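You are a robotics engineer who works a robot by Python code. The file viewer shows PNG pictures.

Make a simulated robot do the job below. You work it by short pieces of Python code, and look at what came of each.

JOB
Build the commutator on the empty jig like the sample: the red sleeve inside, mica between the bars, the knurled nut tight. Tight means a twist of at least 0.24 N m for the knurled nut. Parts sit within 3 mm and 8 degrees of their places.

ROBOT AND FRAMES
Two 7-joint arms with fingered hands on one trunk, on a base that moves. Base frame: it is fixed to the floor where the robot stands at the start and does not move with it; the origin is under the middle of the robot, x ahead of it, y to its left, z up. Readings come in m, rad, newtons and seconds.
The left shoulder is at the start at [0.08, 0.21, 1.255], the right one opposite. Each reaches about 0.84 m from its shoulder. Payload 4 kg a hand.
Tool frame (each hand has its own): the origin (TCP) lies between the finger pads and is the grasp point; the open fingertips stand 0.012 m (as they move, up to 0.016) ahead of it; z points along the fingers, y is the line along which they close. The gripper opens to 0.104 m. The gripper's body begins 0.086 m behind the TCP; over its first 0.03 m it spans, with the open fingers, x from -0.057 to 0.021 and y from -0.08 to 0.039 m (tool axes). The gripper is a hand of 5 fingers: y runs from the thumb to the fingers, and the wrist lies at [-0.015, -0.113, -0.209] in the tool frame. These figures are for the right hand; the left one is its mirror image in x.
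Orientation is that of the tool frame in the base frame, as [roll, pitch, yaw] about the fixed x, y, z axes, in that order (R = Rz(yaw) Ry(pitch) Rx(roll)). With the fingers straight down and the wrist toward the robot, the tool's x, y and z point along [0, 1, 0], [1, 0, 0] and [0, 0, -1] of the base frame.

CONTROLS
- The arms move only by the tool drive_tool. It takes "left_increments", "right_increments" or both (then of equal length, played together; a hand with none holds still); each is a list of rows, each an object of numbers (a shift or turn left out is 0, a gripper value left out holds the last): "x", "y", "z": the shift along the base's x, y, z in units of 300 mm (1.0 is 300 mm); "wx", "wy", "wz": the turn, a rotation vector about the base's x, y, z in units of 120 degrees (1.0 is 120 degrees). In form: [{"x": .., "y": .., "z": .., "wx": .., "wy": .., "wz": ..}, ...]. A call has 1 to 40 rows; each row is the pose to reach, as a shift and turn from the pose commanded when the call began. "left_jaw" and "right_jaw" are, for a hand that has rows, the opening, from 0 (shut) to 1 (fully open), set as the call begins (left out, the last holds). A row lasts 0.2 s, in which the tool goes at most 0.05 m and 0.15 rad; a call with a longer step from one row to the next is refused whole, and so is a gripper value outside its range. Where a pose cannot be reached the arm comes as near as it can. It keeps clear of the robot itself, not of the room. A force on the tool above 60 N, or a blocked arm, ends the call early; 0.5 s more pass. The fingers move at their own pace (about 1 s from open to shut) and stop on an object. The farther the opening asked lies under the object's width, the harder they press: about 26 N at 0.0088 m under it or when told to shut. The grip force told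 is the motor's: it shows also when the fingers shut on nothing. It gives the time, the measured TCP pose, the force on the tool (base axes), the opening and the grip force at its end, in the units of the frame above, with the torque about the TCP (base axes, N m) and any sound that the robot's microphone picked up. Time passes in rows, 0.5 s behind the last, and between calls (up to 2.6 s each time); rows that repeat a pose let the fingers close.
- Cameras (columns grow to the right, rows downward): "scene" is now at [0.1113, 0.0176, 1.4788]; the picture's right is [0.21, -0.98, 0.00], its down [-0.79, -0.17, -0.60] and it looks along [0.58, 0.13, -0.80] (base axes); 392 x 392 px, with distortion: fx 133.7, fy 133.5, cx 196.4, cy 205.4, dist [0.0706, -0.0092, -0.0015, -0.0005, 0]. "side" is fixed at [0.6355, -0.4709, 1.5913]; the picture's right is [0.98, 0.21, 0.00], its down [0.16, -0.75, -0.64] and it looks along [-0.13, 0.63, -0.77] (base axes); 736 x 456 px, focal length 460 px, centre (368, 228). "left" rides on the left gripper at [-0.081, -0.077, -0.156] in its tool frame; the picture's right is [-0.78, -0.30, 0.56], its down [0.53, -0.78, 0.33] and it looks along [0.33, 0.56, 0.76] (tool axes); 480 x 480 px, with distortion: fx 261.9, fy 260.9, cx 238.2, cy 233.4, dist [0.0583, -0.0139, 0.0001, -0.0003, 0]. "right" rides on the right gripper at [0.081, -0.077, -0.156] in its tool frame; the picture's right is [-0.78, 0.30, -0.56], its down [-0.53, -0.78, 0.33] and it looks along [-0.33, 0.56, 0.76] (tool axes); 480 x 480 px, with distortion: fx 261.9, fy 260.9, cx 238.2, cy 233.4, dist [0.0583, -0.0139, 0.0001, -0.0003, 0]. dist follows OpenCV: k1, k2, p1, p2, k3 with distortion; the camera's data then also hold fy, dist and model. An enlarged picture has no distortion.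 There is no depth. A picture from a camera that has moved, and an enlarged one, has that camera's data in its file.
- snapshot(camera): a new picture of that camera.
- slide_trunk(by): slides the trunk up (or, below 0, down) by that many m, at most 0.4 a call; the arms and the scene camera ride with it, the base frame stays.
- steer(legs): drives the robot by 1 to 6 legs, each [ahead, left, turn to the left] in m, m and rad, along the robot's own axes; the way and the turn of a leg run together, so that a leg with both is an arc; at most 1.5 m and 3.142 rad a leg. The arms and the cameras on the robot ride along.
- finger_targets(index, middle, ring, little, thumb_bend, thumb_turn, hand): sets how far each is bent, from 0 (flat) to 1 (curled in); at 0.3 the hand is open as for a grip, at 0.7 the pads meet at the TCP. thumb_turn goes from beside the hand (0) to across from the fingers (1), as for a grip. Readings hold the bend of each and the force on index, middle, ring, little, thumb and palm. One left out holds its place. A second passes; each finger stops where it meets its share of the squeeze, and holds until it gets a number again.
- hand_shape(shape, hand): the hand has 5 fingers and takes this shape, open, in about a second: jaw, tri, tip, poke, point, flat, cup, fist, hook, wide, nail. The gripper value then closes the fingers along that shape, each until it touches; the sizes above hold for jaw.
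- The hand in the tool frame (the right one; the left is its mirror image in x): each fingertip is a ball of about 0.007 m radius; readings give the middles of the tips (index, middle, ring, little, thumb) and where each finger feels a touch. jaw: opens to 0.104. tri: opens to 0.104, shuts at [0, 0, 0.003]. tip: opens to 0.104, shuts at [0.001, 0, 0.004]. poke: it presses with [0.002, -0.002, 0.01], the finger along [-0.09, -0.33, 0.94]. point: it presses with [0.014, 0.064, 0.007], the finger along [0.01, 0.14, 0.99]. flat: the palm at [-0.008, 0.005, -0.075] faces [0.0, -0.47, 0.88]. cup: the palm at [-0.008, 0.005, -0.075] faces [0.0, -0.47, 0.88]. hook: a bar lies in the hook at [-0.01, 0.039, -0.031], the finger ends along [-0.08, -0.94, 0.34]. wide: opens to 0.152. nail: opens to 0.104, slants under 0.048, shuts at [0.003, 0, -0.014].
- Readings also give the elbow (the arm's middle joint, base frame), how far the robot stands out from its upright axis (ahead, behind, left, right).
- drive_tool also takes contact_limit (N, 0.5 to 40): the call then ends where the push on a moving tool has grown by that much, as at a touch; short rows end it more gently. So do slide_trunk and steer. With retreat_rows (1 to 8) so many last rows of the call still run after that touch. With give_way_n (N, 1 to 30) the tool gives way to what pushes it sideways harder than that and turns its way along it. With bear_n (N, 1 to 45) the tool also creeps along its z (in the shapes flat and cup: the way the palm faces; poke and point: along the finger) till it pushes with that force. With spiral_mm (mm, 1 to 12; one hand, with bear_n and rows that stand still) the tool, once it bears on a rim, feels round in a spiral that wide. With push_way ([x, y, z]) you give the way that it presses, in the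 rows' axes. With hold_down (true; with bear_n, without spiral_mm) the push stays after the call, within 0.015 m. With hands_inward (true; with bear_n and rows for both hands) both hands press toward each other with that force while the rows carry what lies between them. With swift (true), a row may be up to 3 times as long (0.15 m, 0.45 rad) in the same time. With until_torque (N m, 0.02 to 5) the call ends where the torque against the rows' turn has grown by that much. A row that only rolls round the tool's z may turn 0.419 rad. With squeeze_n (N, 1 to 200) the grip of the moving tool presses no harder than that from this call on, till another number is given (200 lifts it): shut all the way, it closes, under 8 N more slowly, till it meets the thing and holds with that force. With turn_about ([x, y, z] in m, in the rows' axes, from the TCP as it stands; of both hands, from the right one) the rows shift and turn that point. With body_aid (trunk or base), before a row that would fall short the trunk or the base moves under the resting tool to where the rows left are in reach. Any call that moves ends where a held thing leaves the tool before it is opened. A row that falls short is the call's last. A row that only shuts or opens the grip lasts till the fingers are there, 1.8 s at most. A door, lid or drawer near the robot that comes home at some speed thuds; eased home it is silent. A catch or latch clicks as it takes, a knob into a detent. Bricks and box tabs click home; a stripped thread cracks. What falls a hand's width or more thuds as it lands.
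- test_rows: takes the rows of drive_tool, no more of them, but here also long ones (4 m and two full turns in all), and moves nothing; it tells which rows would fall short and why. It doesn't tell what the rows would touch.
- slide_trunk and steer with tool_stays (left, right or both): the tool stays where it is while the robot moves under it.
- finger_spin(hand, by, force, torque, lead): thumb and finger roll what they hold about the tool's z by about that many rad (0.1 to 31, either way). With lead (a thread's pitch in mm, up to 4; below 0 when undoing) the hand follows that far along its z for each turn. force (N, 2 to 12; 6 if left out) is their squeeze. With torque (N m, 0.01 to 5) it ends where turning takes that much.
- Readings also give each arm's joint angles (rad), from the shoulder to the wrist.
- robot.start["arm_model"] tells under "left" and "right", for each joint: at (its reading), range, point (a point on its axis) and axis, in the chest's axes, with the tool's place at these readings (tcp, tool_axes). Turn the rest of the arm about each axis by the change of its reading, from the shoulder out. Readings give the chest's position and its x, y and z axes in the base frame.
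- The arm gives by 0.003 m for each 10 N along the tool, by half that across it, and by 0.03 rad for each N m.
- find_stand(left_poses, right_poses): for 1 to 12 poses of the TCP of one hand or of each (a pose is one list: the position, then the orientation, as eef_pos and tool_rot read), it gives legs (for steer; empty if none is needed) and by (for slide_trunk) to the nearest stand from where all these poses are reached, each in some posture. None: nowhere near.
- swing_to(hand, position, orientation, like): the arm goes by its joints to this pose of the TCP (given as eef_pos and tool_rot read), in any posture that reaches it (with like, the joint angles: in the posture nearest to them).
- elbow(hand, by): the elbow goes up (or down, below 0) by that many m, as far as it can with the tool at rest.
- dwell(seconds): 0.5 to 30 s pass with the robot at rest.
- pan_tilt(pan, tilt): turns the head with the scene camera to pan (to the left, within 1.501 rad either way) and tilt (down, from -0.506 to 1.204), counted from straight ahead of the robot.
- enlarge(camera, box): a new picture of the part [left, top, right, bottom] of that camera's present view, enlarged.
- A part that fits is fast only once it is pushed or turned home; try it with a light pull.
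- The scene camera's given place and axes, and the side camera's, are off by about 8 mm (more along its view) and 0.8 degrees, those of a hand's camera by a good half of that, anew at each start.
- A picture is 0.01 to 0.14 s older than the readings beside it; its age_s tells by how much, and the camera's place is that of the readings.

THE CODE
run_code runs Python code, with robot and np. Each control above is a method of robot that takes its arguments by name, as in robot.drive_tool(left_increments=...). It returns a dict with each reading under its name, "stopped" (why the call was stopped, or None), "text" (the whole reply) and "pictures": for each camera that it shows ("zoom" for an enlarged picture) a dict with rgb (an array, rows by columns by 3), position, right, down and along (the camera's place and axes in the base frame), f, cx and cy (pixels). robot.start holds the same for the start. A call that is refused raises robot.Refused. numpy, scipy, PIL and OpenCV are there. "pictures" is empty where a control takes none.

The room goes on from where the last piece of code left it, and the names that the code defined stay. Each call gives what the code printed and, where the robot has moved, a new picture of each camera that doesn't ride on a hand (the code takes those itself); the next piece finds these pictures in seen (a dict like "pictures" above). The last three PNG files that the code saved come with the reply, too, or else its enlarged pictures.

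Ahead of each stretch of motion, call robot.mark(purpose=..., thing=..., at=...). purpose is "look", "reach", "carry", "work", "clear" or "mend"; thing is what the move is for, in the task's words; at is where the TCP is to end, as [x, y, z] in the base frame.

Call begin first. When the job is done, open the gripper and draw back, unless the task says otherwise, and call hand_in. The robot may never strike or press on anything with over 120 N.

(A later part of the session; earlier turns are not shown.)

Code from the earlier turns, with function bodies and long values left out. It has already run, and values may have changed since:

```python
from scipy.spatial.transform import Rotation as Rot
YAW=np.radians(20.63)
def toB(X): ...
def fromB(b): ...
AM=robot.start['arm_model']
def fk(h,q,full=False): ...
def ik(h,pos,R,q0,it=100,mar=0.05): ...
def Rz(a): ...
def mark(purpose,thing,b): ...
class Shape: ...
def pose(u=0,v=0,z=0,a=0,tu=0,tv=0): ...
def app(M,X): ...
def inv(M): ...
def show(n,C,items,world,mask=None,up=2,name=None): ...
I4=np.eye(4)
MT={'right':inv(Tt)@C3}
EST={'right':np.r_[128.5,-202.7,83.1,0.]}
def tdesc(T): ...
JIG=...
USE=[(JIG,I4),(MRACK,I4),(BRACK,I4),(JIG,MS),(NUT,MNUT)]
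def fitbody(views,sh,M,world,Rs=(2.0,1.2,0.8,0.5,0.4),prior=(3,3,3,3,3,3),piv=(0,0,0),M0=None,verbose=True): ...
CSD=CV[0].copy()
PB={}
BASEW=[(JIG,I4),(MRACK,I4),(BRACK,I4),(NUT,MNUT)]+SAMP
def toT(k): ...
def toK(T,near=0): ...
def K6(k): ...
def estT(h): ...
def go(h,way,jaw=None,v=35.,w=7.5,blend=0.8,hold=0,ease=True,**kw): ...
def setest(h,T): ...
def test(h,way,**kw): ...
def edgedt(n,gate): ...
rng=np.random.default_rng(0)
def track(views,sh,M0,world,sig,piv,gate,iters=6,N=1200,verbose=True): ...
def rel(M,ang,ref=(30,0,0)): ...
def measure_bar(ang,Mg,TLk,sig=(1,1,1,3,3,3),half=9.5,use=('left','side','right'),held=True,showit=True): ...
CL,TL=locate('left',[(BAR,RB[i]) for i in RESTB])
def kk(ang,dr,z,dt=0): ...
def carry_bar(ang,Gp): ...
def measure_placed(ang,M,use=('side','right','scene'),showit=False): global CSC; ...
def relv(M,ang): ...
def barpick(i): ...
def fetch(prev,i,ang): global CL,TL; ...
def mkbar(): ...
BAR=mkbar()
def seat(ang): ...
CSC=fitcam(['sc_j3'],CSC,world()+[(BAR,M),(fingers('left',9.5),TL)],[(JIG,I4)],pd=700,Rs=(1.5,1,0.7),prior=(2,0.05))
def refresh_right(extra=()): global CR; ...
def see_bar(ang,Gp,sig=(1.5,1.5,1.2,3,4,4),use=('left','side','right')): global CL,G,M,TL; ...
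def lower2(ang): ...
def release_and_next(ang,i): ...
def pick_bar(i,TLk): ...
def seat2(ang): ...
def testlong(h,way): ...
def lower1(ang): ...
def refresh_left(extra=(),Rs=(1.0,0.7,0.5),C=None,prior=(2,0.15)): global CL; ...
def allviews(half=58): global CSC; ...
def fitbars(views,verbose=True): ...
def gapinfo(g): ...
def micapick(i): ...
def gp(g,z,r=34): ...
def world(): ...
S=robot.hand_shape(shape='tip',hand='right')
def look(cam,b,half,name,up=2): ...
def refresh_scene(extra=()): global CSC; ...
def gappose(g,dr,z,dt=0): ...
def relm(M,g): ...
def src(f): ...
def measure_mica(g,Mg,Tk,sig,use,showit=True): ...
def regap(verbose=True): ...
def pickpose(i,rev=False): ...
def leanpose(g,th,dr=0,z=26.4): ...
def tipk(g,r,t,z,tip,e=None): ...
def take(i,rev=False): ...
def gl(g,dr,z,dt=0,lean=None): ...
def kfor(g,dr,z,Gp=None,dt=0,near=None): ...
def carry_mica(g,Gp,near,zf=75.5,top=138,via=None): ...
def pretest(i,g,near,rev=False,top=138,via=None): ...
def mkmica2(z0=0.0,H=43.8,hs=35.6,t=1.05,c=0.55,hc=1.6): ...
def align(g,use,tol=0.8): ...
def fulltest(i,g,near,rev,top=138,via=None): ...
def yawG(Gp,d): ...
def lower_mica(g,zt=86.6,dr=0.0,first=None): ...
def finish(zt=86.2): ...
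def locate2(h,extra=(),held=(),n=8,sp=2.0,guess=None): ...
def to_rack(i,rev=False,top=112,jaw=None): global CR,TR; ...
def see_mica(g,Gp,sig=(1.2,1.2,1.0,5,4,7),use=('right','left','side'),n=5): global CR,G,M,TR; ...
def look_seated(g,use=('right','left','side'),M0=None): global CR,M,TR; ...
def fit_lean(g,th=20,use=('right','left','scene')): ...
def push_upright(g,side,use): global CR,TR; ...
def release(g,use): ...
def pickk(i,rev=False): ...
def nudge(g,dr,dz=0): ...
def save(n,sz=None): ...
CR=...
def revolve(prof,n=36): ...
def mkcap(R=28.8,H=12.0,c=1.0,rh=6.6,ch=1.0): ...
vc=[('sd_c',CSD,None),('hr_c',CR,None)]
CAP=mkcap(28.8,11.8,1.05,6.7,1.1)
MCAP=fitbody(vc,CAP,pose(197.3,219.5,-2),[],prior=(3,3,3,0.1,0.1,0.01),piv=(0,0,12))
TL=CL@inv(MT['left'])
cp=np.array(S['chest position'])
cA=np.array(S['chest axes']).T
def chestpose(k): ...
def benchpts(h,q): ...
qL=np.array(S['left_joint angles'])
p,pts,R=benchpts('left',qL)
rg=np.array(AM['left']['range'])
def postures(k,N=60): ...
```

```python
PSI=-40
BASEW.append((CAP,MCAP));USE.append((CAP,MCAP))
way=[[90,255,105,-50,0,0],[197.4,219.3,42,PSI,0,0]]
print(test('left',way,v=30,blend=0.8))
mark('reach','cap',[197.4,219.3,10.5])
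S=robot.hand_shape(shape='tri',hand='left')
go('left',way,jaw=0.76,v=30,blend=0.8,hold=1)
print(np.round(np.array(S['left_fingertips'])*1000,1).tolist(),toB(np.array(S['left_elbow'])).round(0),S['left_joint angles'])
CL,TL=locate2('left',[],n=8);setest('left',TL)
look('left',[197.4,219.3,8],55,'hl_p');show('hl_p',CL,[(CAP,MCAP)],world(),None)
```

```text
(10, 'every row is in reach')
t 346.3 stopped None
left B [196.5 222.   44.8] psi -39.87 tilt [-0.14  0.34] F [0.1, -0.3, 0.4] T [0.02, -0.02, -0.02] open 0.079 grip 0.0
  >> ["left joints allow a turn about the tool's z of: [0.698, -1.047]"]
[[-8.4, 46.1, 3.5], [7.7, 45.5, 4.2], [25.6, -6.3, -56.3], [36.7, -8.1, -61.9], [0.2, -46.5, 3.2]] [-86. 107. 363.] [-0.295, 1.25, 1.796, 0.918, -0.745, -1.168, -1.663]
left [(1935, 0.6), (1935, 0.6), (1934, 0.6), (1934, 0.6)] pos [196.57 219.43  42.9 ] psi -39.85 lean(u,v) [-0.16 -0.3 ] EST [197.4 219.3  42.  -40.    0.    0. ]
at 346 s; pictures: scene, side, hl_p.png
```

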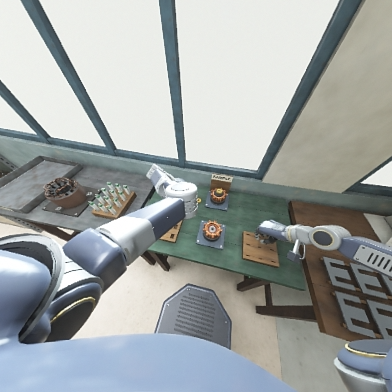

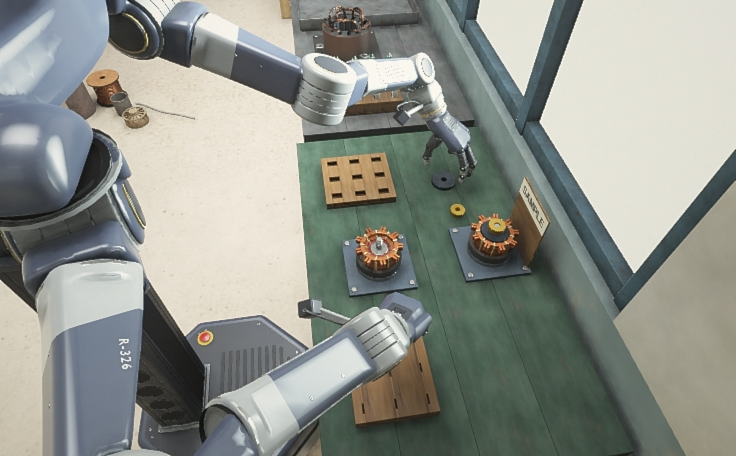

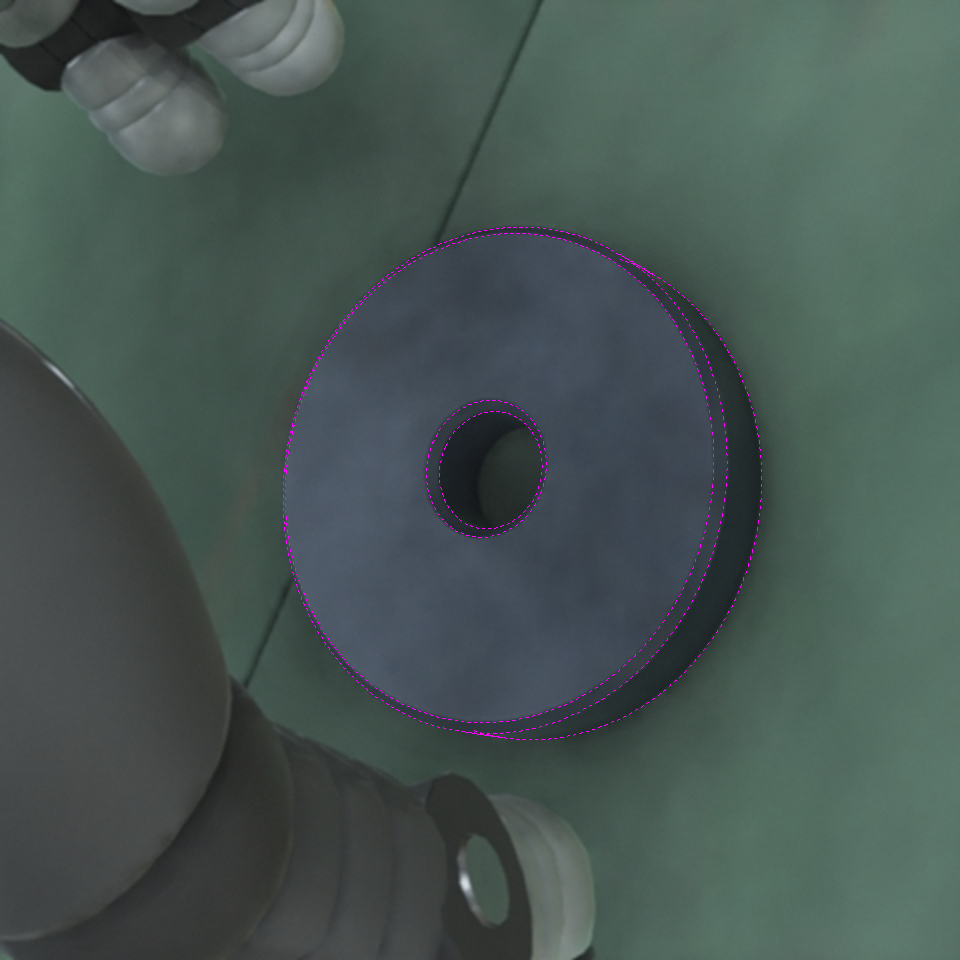

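```python
kc=np.array([MCAP[0,3],MCAP[1,3],10.0,PSI,0,0])
go('left',[kc],jaw=0.68,v=9,w=3,contact_limit=4)
CL,TL=locate2('left',[],n=4,sp=1.0);setest('left',TL)
tips=np.array(S['left_fingertips'])*1000;print(app(TL,tips[[0,1,4]]).round(1),S['left_finger forces'])
look('left',[197.4,219.3,8],55,'hl_p');show('hl_p',CL,[(CAP,MCAP)],world(),None)
look('right',[197.4,219.3,8],55,'hr_p');look('side',[197.4,219.3,8],55,'sd_p')
```

```text
t 348.2 stopped None
left B [196.2 221.5  13. ] psi -39.87 tilt [-0.01 -0.07] F [-0.1, -0.3, 0.6] T [-0.02, -0.01, -0.04] open 0.0708 grip 0.2
  >> ["left joints allow a turn about the tool's z of: [0.524, -1.047]"]
left [(1373, 0.54), (1373, 0.54), (1373, 0.54), (1373, 0.54)] pos [196.67 219.36   9.29] psi -39.95 lean(u,v) [0.   0.33] EST [197.37 219.34  10.   -40.     0.     0.  ]
[[223.6 186.2   4.9]
 [233.7 198.5   5.2]
 [163.5 246.9   6.2]] [0.1, 0.8, 0.1, 0.0, 0.1, 0.1]
at 348 s; pictures: scene, side, hl_p.png, hr_p.png, sd_p.png
```

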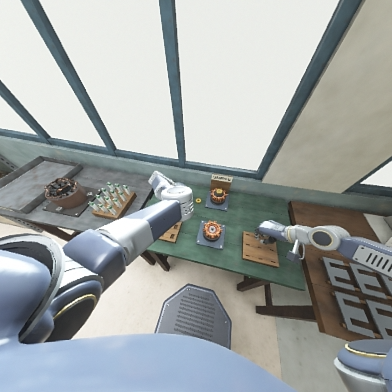

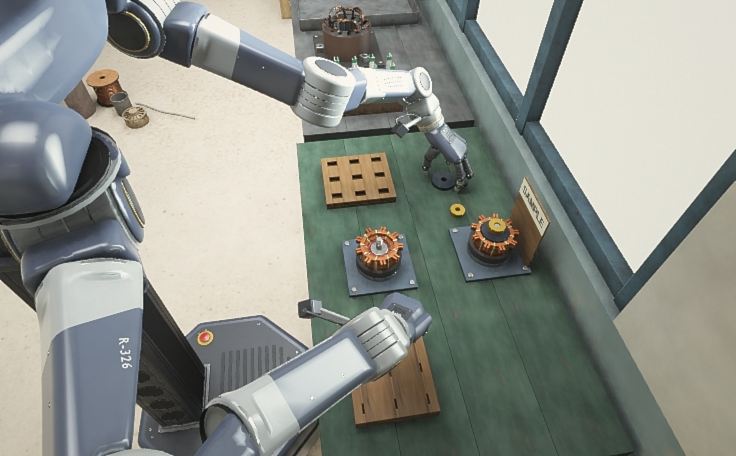

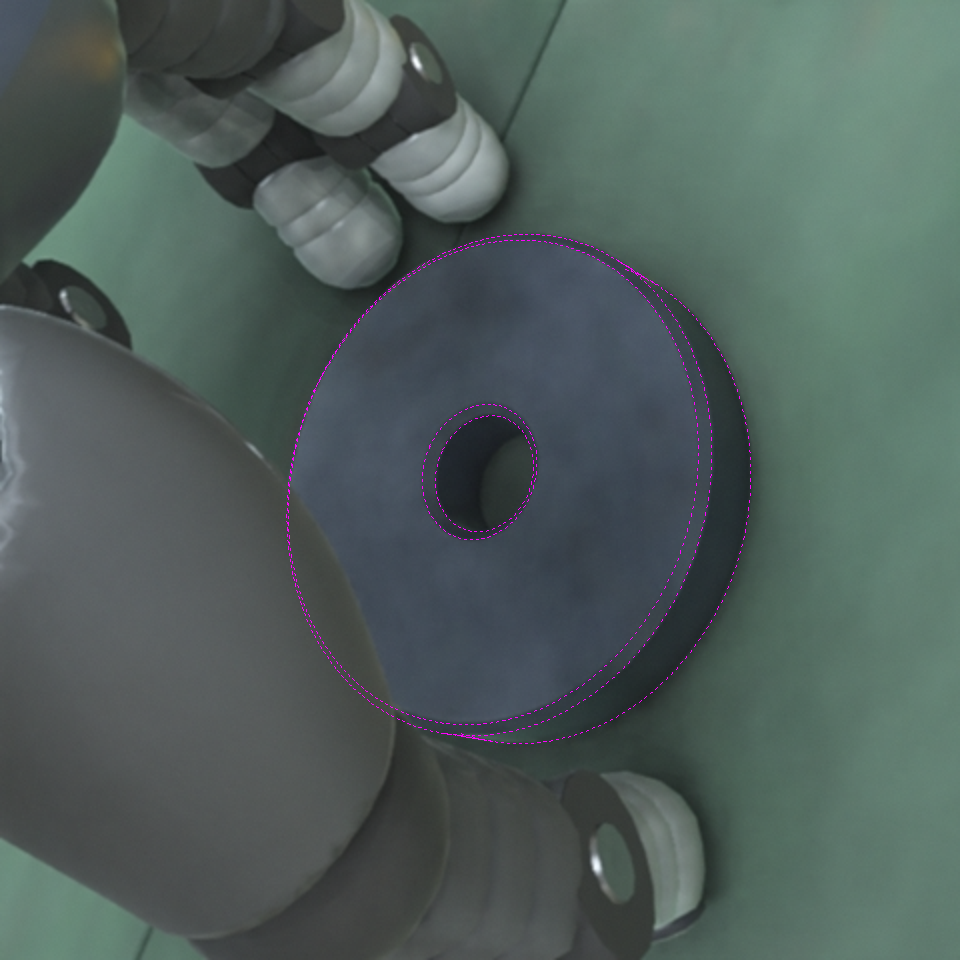

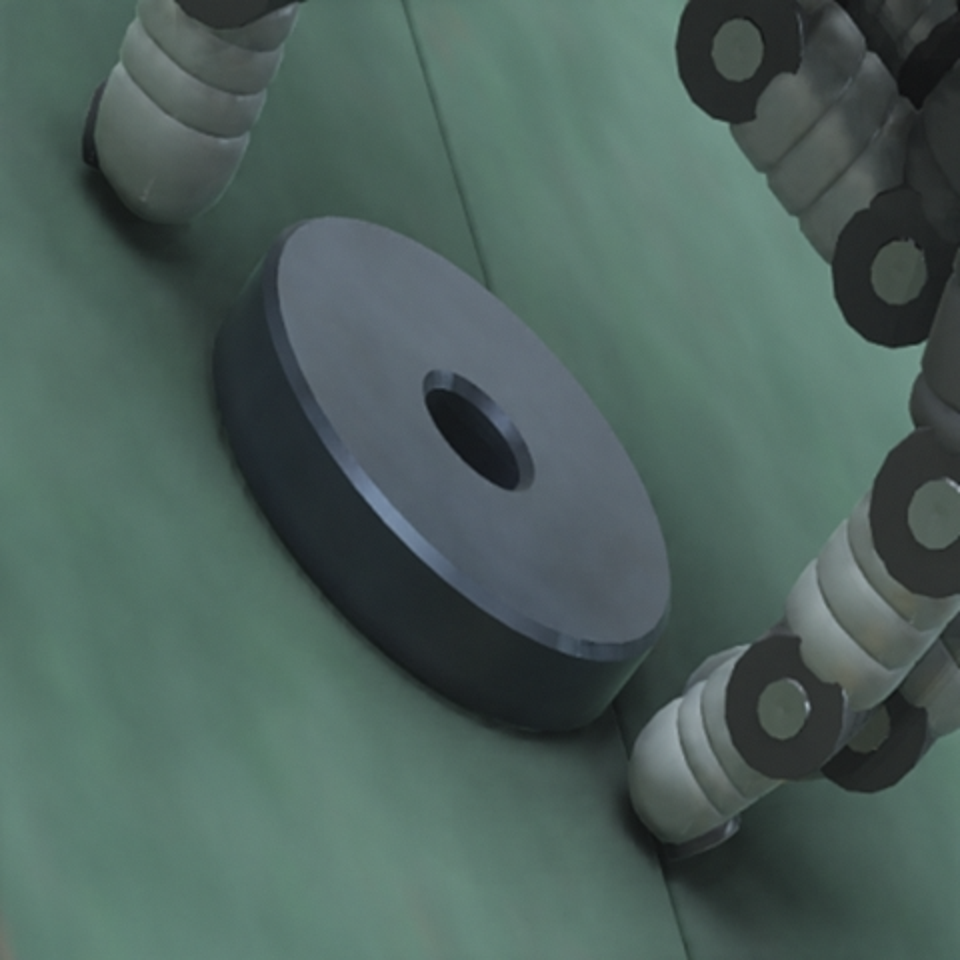

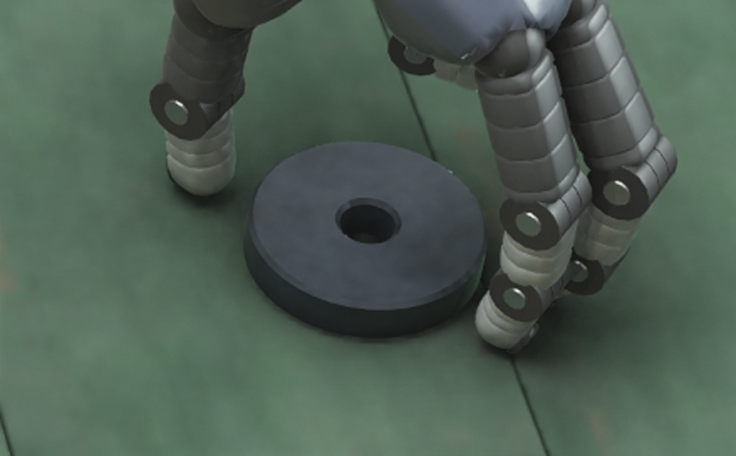

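```python
k=EST['left'].copy();k[0]+=0.5;k[2]+=1.2
go('left',[k],jaw=0.4,v=5,ease=False,hold=3,squeeze_n=14)
print(S['left_finger forces'],np.round(np.array(S['left_fingertips'])[[0,1,4]]*1000,1).tolist())
BASEW.pop();USE.pop()
CL,TL=locate2('left',[],held=[(CAP,MCAP)],n=4,sp=1.0);setest('left',TL)
def capviews(c,use=('left','right','side'),hf=45):
    v=[]
    for cam,n_,C_ in [('left','hl_p',CL),('right','hr_p',CR),('side','sd_p',CSD),('scene','sc_p',CSC)]:
        if cam in use and look(cam,c,hf,n_) is not None: v.append((n_,C_,None))
    return v
def fingerballs(h):
    t=np.array(S[h+'_fingertips'])*1000;ps=[]
    sph=np.array([[np.cos(a)*np.cos(b),np.sin(a)*np.cos(b),np.sin(b)] for a in np.arange(8)*np.pi/4 for b in (-1.2,-0.6,0,0.6,1.2)])
    for i,p in enumerate(t):
        d=np.array([0,-14,-30.]) if i==4 else np.array([0,16,-26.])
        ps.append(np.r_[p+7.6*sph,p+d+10*sph])
    return Shape(parts=ps)
v=capviews(app(MCAP,[0,0,8]));Wl=[(fingerballs('left'),TL)]
MC=fitbody(v,CAP,MCAP,Wl,prior=(3,3,3,3,3,0.01),piv=(0,0,6));GC=inv(TL)@MC
def cdesc(M): return 'pos %s lean %s'%(M[:3,3].round(2),np.degrees(M[:2,2]).round(2))
print(cdesc(MC),GC[:3,3].round(2))
for n,C,m in v: show(n,C,[(CAP,MC)],Wl+[(CAP,MC)],None)
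```

```text
t 350.1 stopped None
left B [198.5 222.3  13.8] psi -39.87 tilt [-0.11  0.01] F [0.5, 0.9, -0.6] T [0.02, 0.01, 0.0] open 0.0496 grip 13.5
  >> ["left joints allow a turn about the tool's z of: [0.524, -1.047]"]
[6.8, 6.7, 0.0, 0.1, 13.7, 0.2] [[-9.7, 32.7, 3.8], [8.1, 31.7, 4.3], [0.3, -33.0, 2.8]]
left [(890, 0.52), (890, 0.52), (890, 0.52), (890, 0.53)] pos [198.3  219.73   9.71] psi -40.07 lean(u,v) [-0.14  0.45] EST [197.17 219.36  10.49 -39.95  -0.26  -0.21]
 body n [445, 407, 508] med 0.98 change [-0.83  0.41  0.8  -0.16  0.65 -0.  ]
pos [196.47 219.73  -1.25] lean [0.7  0.19] [-1.12 -1.47 10.95]
at 350 s; pictures: scene, side, hl_p.png, hr_p.png, sd_p.png
```

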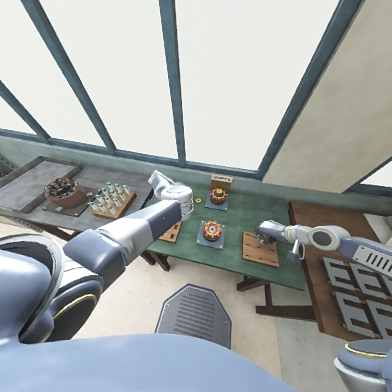

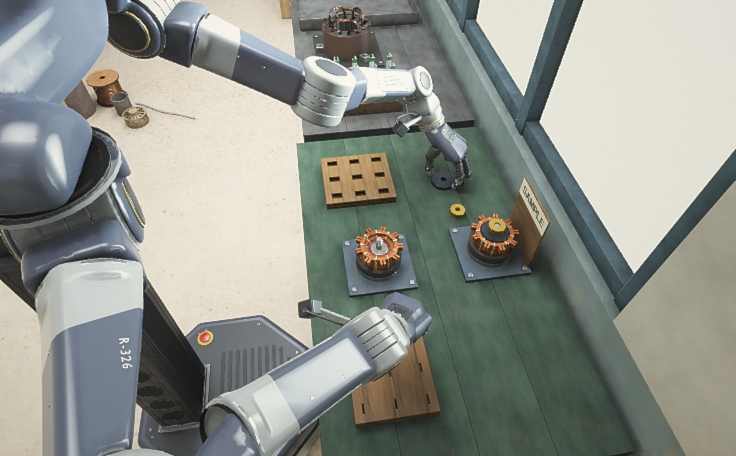

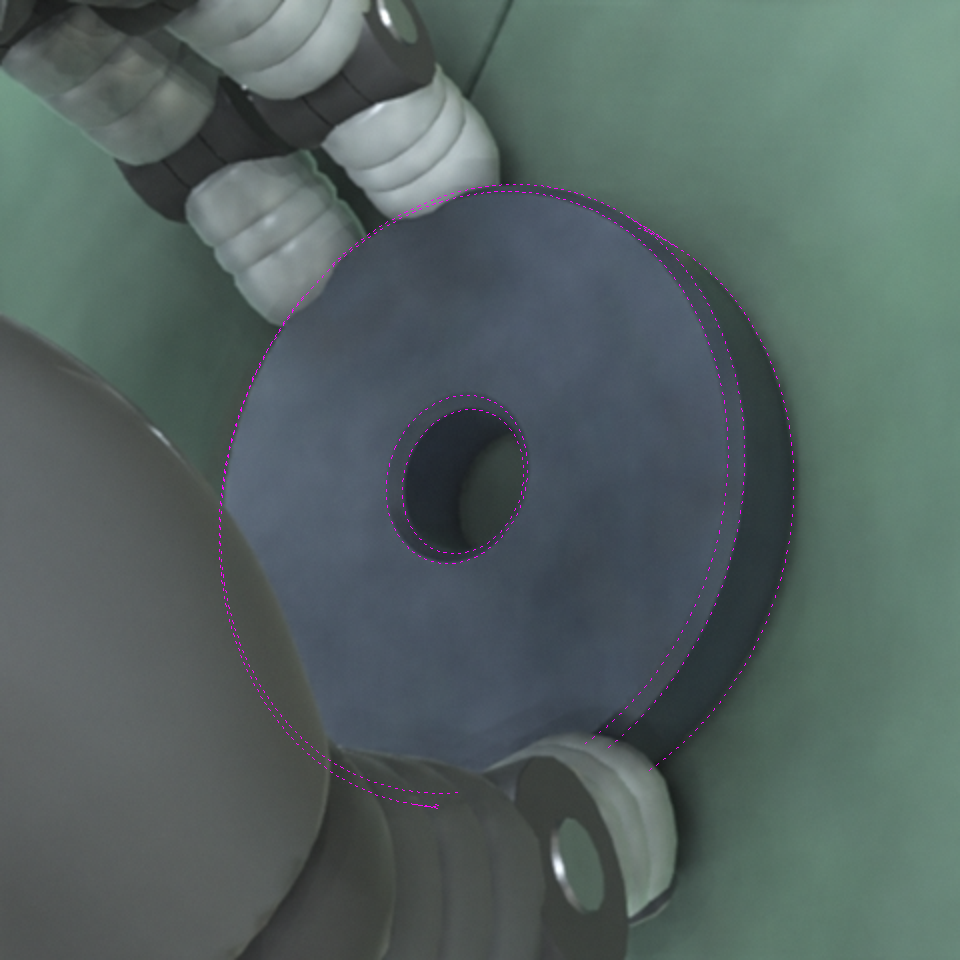

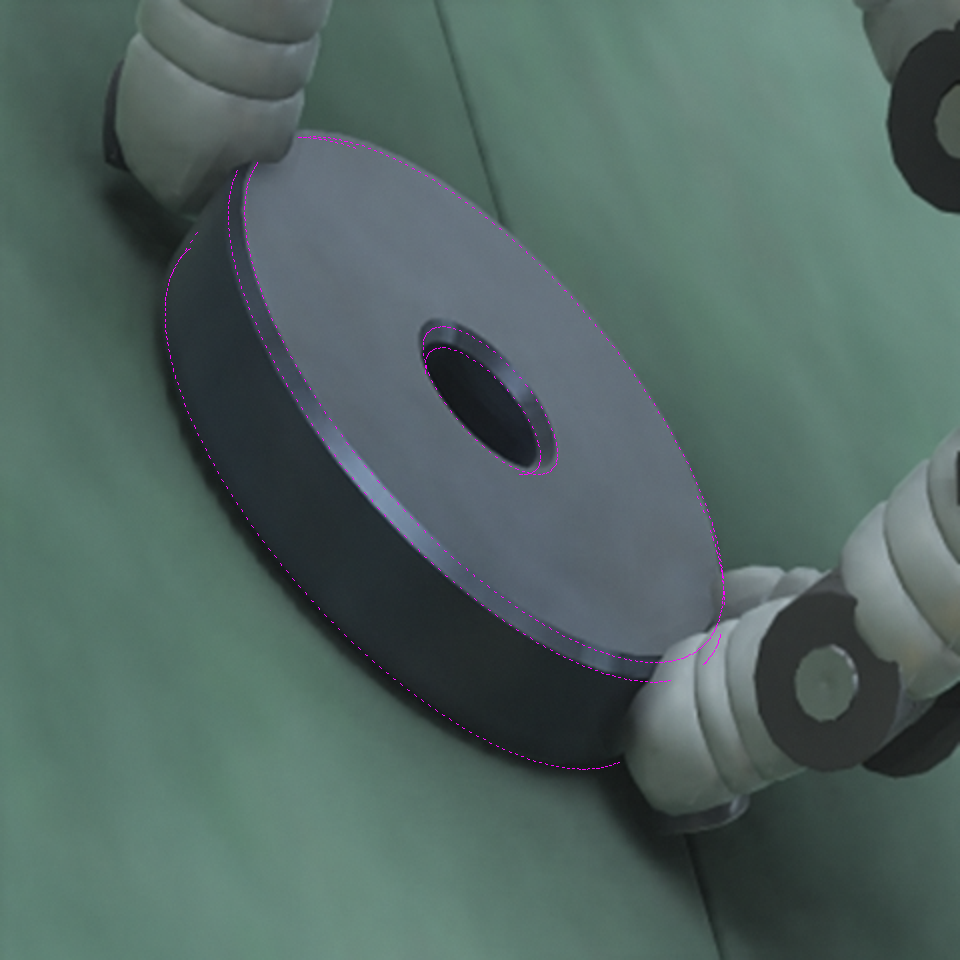

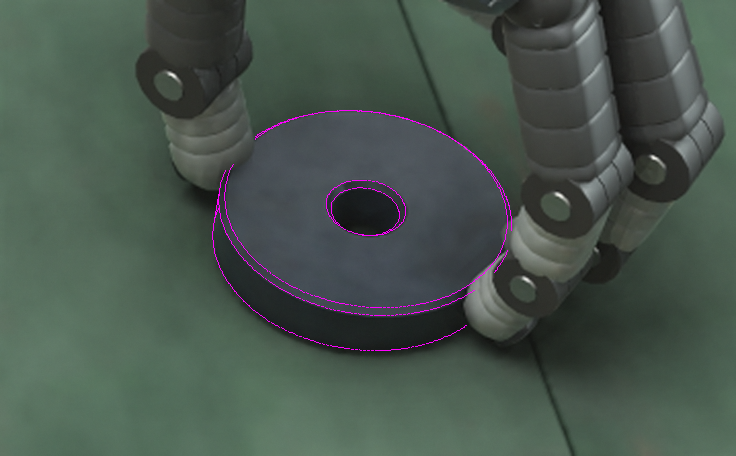

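```python
def kcap(z,Gp,psi=None,du=0,dv=0,upright=True):
    psi=EST['left'][3] if psi is None else psi
    # tool pose with the given heading that sets the held disc upright, its bottom centre at (du,dv,z)
    T=toT(np.array([0,0,0,psi,0,0.]))
    if upright:
        a=T[:3,:3]@Gp[:3,2];rv=np.cross(a,[0,0,1.]);T[:3,:3]=Rot.from_rotvec(rv).as_matrix()@T[:3,:3]
    T[:3,3]=np.array([du,dv,z])-T[:3,:3]@Gp[:3,3]
    return toK(T,psi)
e=EST['left'];kh=kcap(95,GC,PSI);print(kh.round(2))
way=[np.r_[e[:2],40,e[3:]],[150,165,112,PSI,0,0],np.r_[kh[:2],122,kh[3:]],kh]
n_,t_=test('left',way,v=24,blend=0.8);print(n_,t_)
def see_cap(Gp,use=('left','right','side'),n=6):
    global CL,TL,MC,GC,CR
    CL,TL=locate2('left',[(BAR,m) for m in PB.values()],held=[(CAP,estT('left')@Gp)],n=n,sp=1.5);setest('left',TL)
    Wl=[(fingerballs('left'),TL)]
    refresh_right(Wl+[(CAP,TL@Gp)])
    v=capviews(app(TL@Gp,[0,0,2]),use);Ww=world()+Wl
    MC=fitbody(v,CAP,TL@Gp,Ww,prior=(3,3,3,3,3,0.01),piv=(0,0,6));GC=inv(TL)@MC
    print('CAP',cdesc(MC),'in hand',GC[:3,3].round(2),S['left_finger forces'])
    for n_,C,m in v: show(n_,C,[(CAP,MC),(JIG,I4,(0,255,255))],Ww+[(CAP,MC)],None)
if 'every row' in t_:
    mark('carry','cap',kcap(70.5,GC,PSI)[:3])
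    go('left',way,v=24,blend=0.8,hold=1)
    print(toB(np.array(S['left_elbow'])).round(0),S['left_joint angles'])
    see_cap(GC,n=8)
```

```text
[  1.69  -0.04 105.97 -40.     0.33  -0.81]
17 every row is in reach
t 353.8 stopped None
left B [ -0.2   2.9 110.8] psi -40.21 tilt [0.12 0.2 ] F [-0.6, 0.1, -2.9] T [-0.02, 0.02, 0.03] open 0.0491 grip 14.1
  >> ["left joints allow a turn about the tool's z of: [2.269, -0.175]"]
[-303.  -85.  430.] [-1.339, 1.449, 2.009, 1.85, -0.609, -1.105, -1.6]
left [(3390, 0.81), (3390, 0.81), (3390, 0.81), (3389, 0.81)] pos [  0.75   1.58 107.79] psi -40.18 lean(u,v) [-0.21  0.03] EST [  1.69  -0.04 105.97 -40.     0.33  -0.81]
 right cam moved [ 0.74 -0.17 -0.83]
 body n [445, 523, 487] med 0.71 change [ 0.96 -0.15 -1.97  0.76 -1.53  0.  ]
CAP pos [ 0.04  1.61 94.85] lean [-0.91 -0.99] in hand [-0.47 -0.6  12.93] [6.4, 6.7, 0.0, 0.0, 13.1, 0.0]
at 354 s; pictures: scene, side, hl_p.png, hr_p.png, sd_p.png
```

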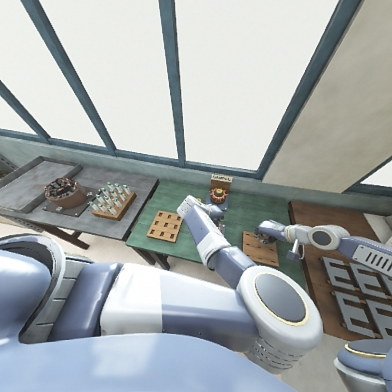

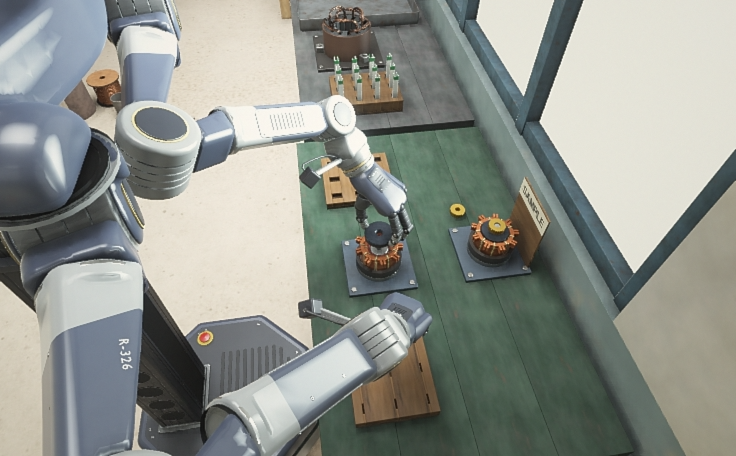

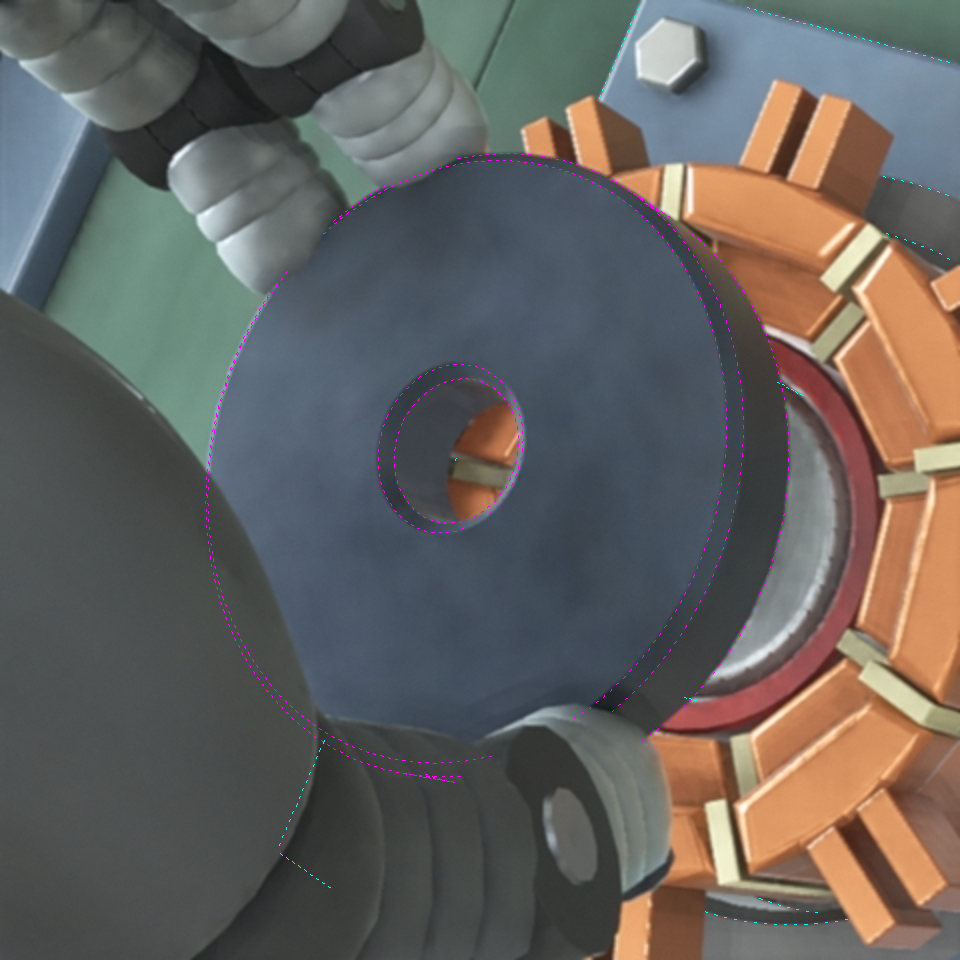

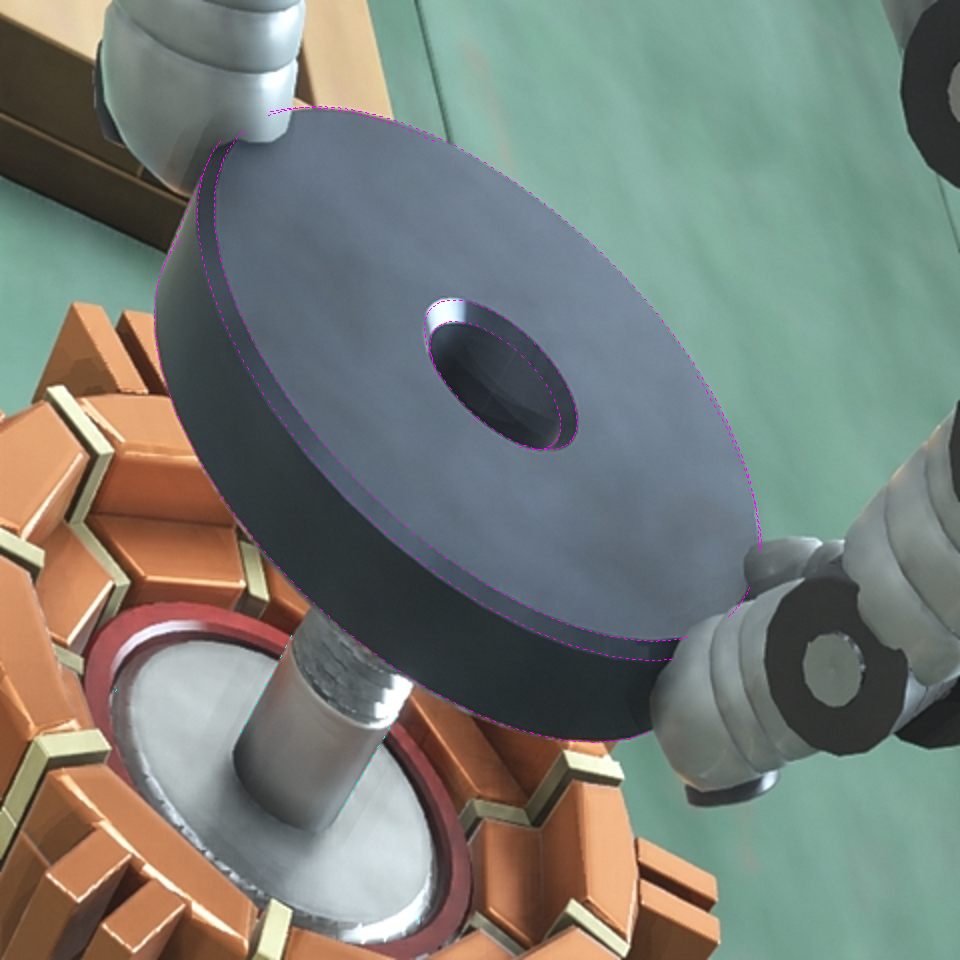

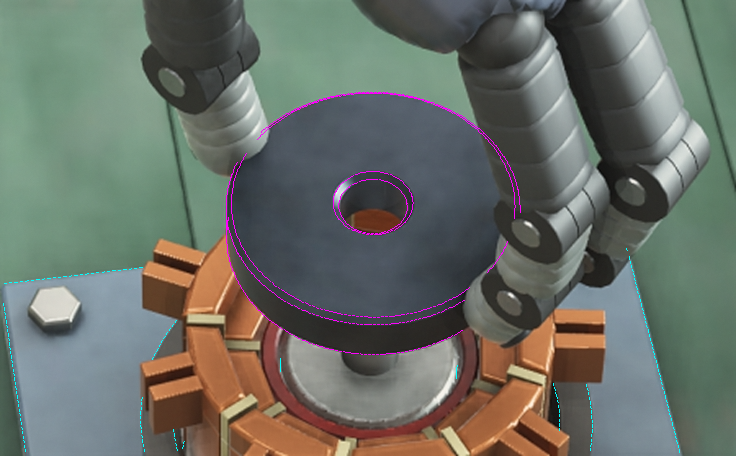

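```python
k=kcap(89.6,GC);print(k.round(2))
print(test('left',[k,kcap(69,GC)],v=8))
go('left',[k],v=4,w=2,hold=1)
see_cap(GC,n=3)
```

```text
[  0.92   0.2  102.52 -40.18  -1.23  -0.13]
(5, 'every row is in reach')
t 354.7 stopped None
left B [ -0.2   0.5 105.5] psi -40.04 tilt [-0.31 -0.78] F [0.2, -0.3, -3.1] T [0.01, 0.02, 0.02] open 0.0486 grip 14.0
  >> ["left joints allow a turn about the tool's z of: [2.269, -0.175]"]
left [(1441, 0.64), (1383, 0.72), (834, 1.0)] pos [  1.56  -0.76 103.14] psi -39.98 lean(u,v) [0.16 0.89] EST [  0.92   0.2  102.52 -40.18  -1.23  -0.13]
 right cam moved [-0.23 -0.18 -0.08]
 body n [443, 508, 487] med 0.72 change [ 0.13  0.31  0.13 -0.08 -0.26  0.  ]
CAP pos [ 0.92 -0.64 90.34] lean [-0.8  -0.05] in hand [-0.14 -0.67 12.8 ] [6.3, 7.4, 0.0, 0.0, 13.5, 0.0]
at 355 s; pictures: scene, side, hl_p.png, hr_p.png, sd_p.png
```

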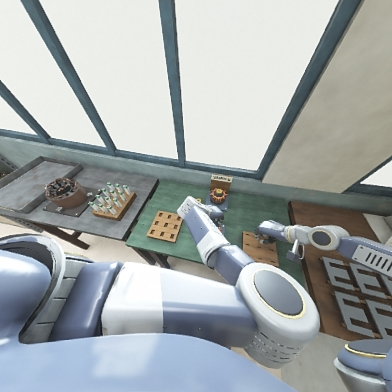

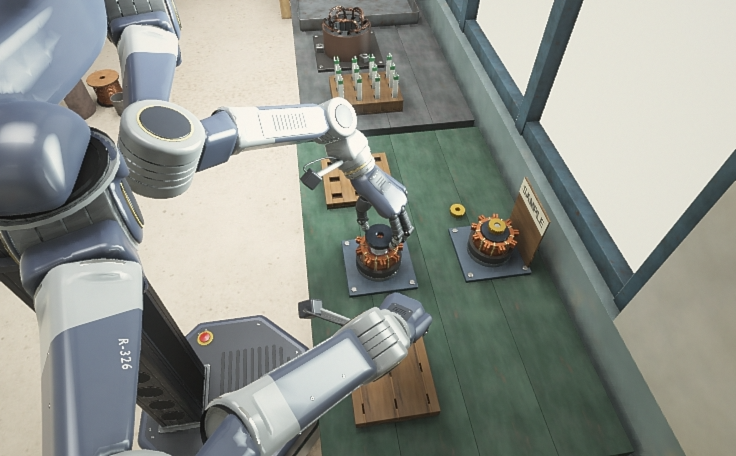

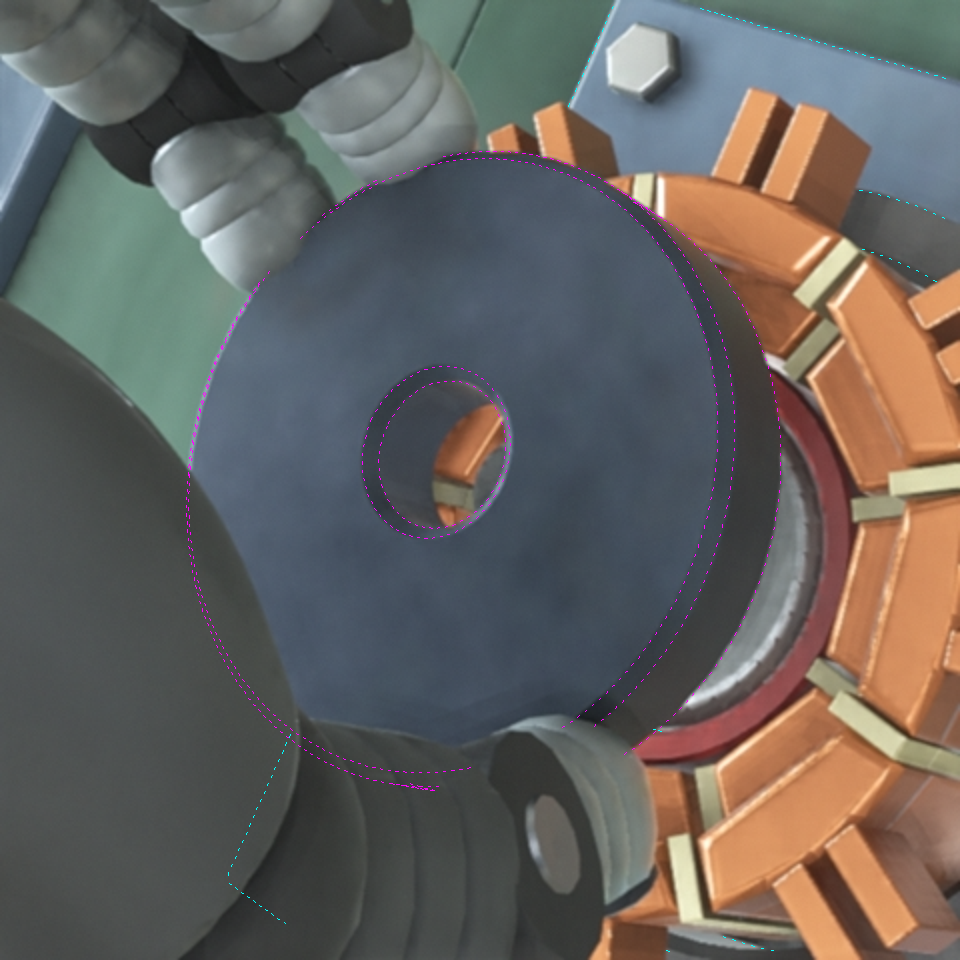

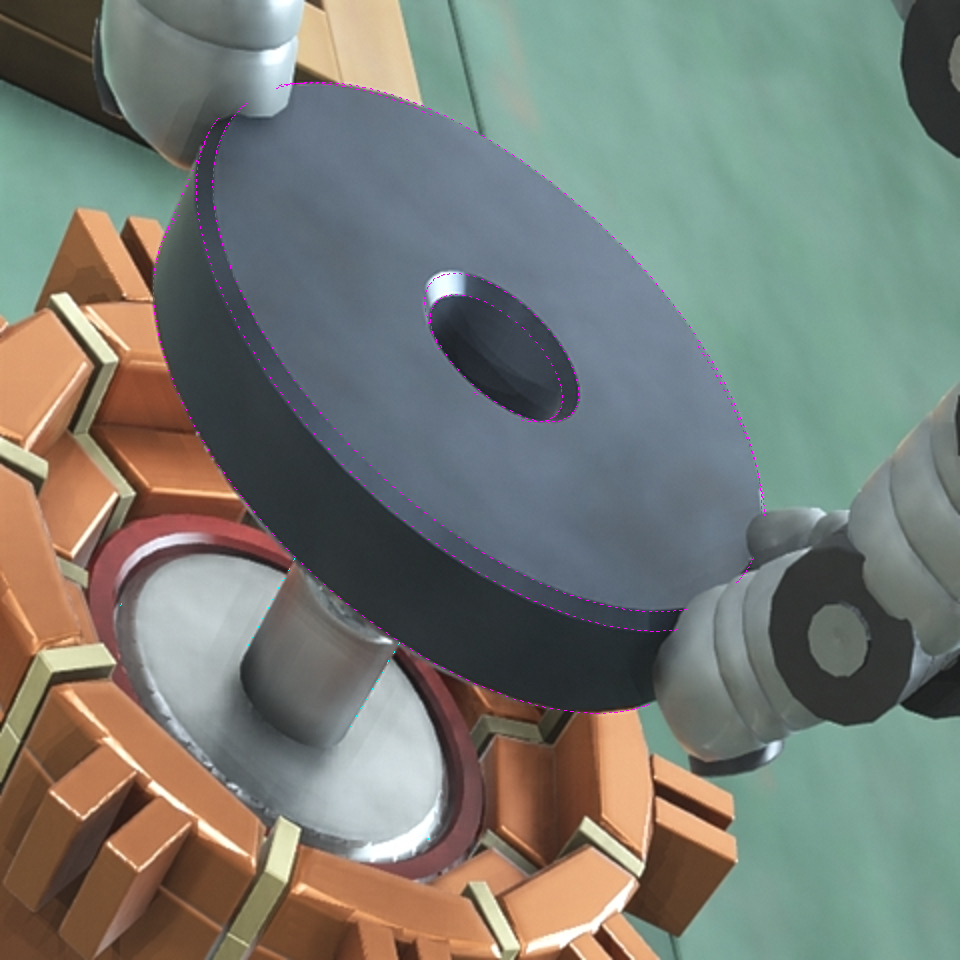

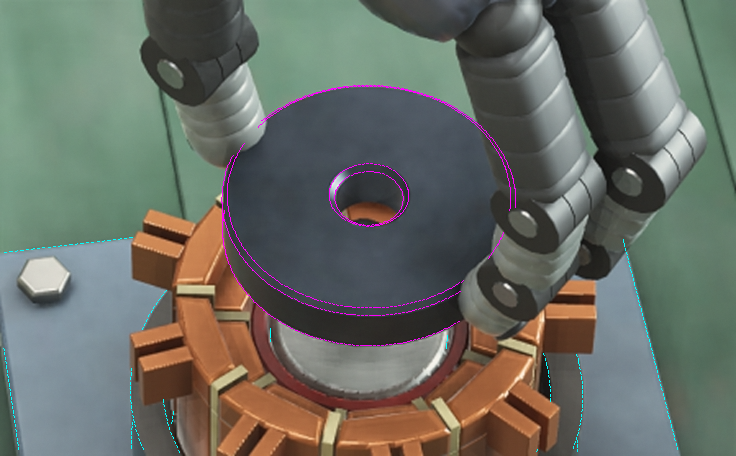

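```python
def shiftk(h,d): 
    k=EST[h].copy();k[:3]+=np.array(d);return k
p=MC[:3,3]
way=[shiftk('left',[-p[0],-p[1],88.8-p[2]]),shiftk('left',[-p[0],-p[1],72.3-p[2]])]
go('left',way,v=3.2,w=2,blend=0.4,contact_limit=3.5)
see_cap(GC,n=4)
```

```text
t 356.5 stopped None
left B [ 0.9  1.3 87.9] psi -39.81 tilt [-0.31 -0.78] F [1.1, 0.2, -2.6] T [0.0, 0.0, 0.0] open 0.0486 grip 14.1
  >> ["left joints allow a turn about the tool's z of: [2.269, -0.349]"]
left [(3024, 0.7), (3023, 0.7), (3021, 0.7), (1712, 0.81)] pos [ 1.28  0.15 85.45] psi -39.77 lean(u,v) [0.2  0.94] EST [  0.64  -0.12  85.1  -39.98  -0.78  -0.45]
 right cam moved [-0.11  0.05  0.22]
 body n [429, 501, 456] med 0.79 change [ 0.04 -0.01 -0.34  0.03 -0.08 -0.  ]
CAP pos [ 0.67  0.25 72.31] lean [-0.83 -0.03] in hand [-0.11 -0.63 13.14] [6.2, 7.3, 0.0, 0.1, 13.5, 0.1]
at 357 s; pictures: scene, side, hl_p.png, hr_p.png, sd_p.png
```

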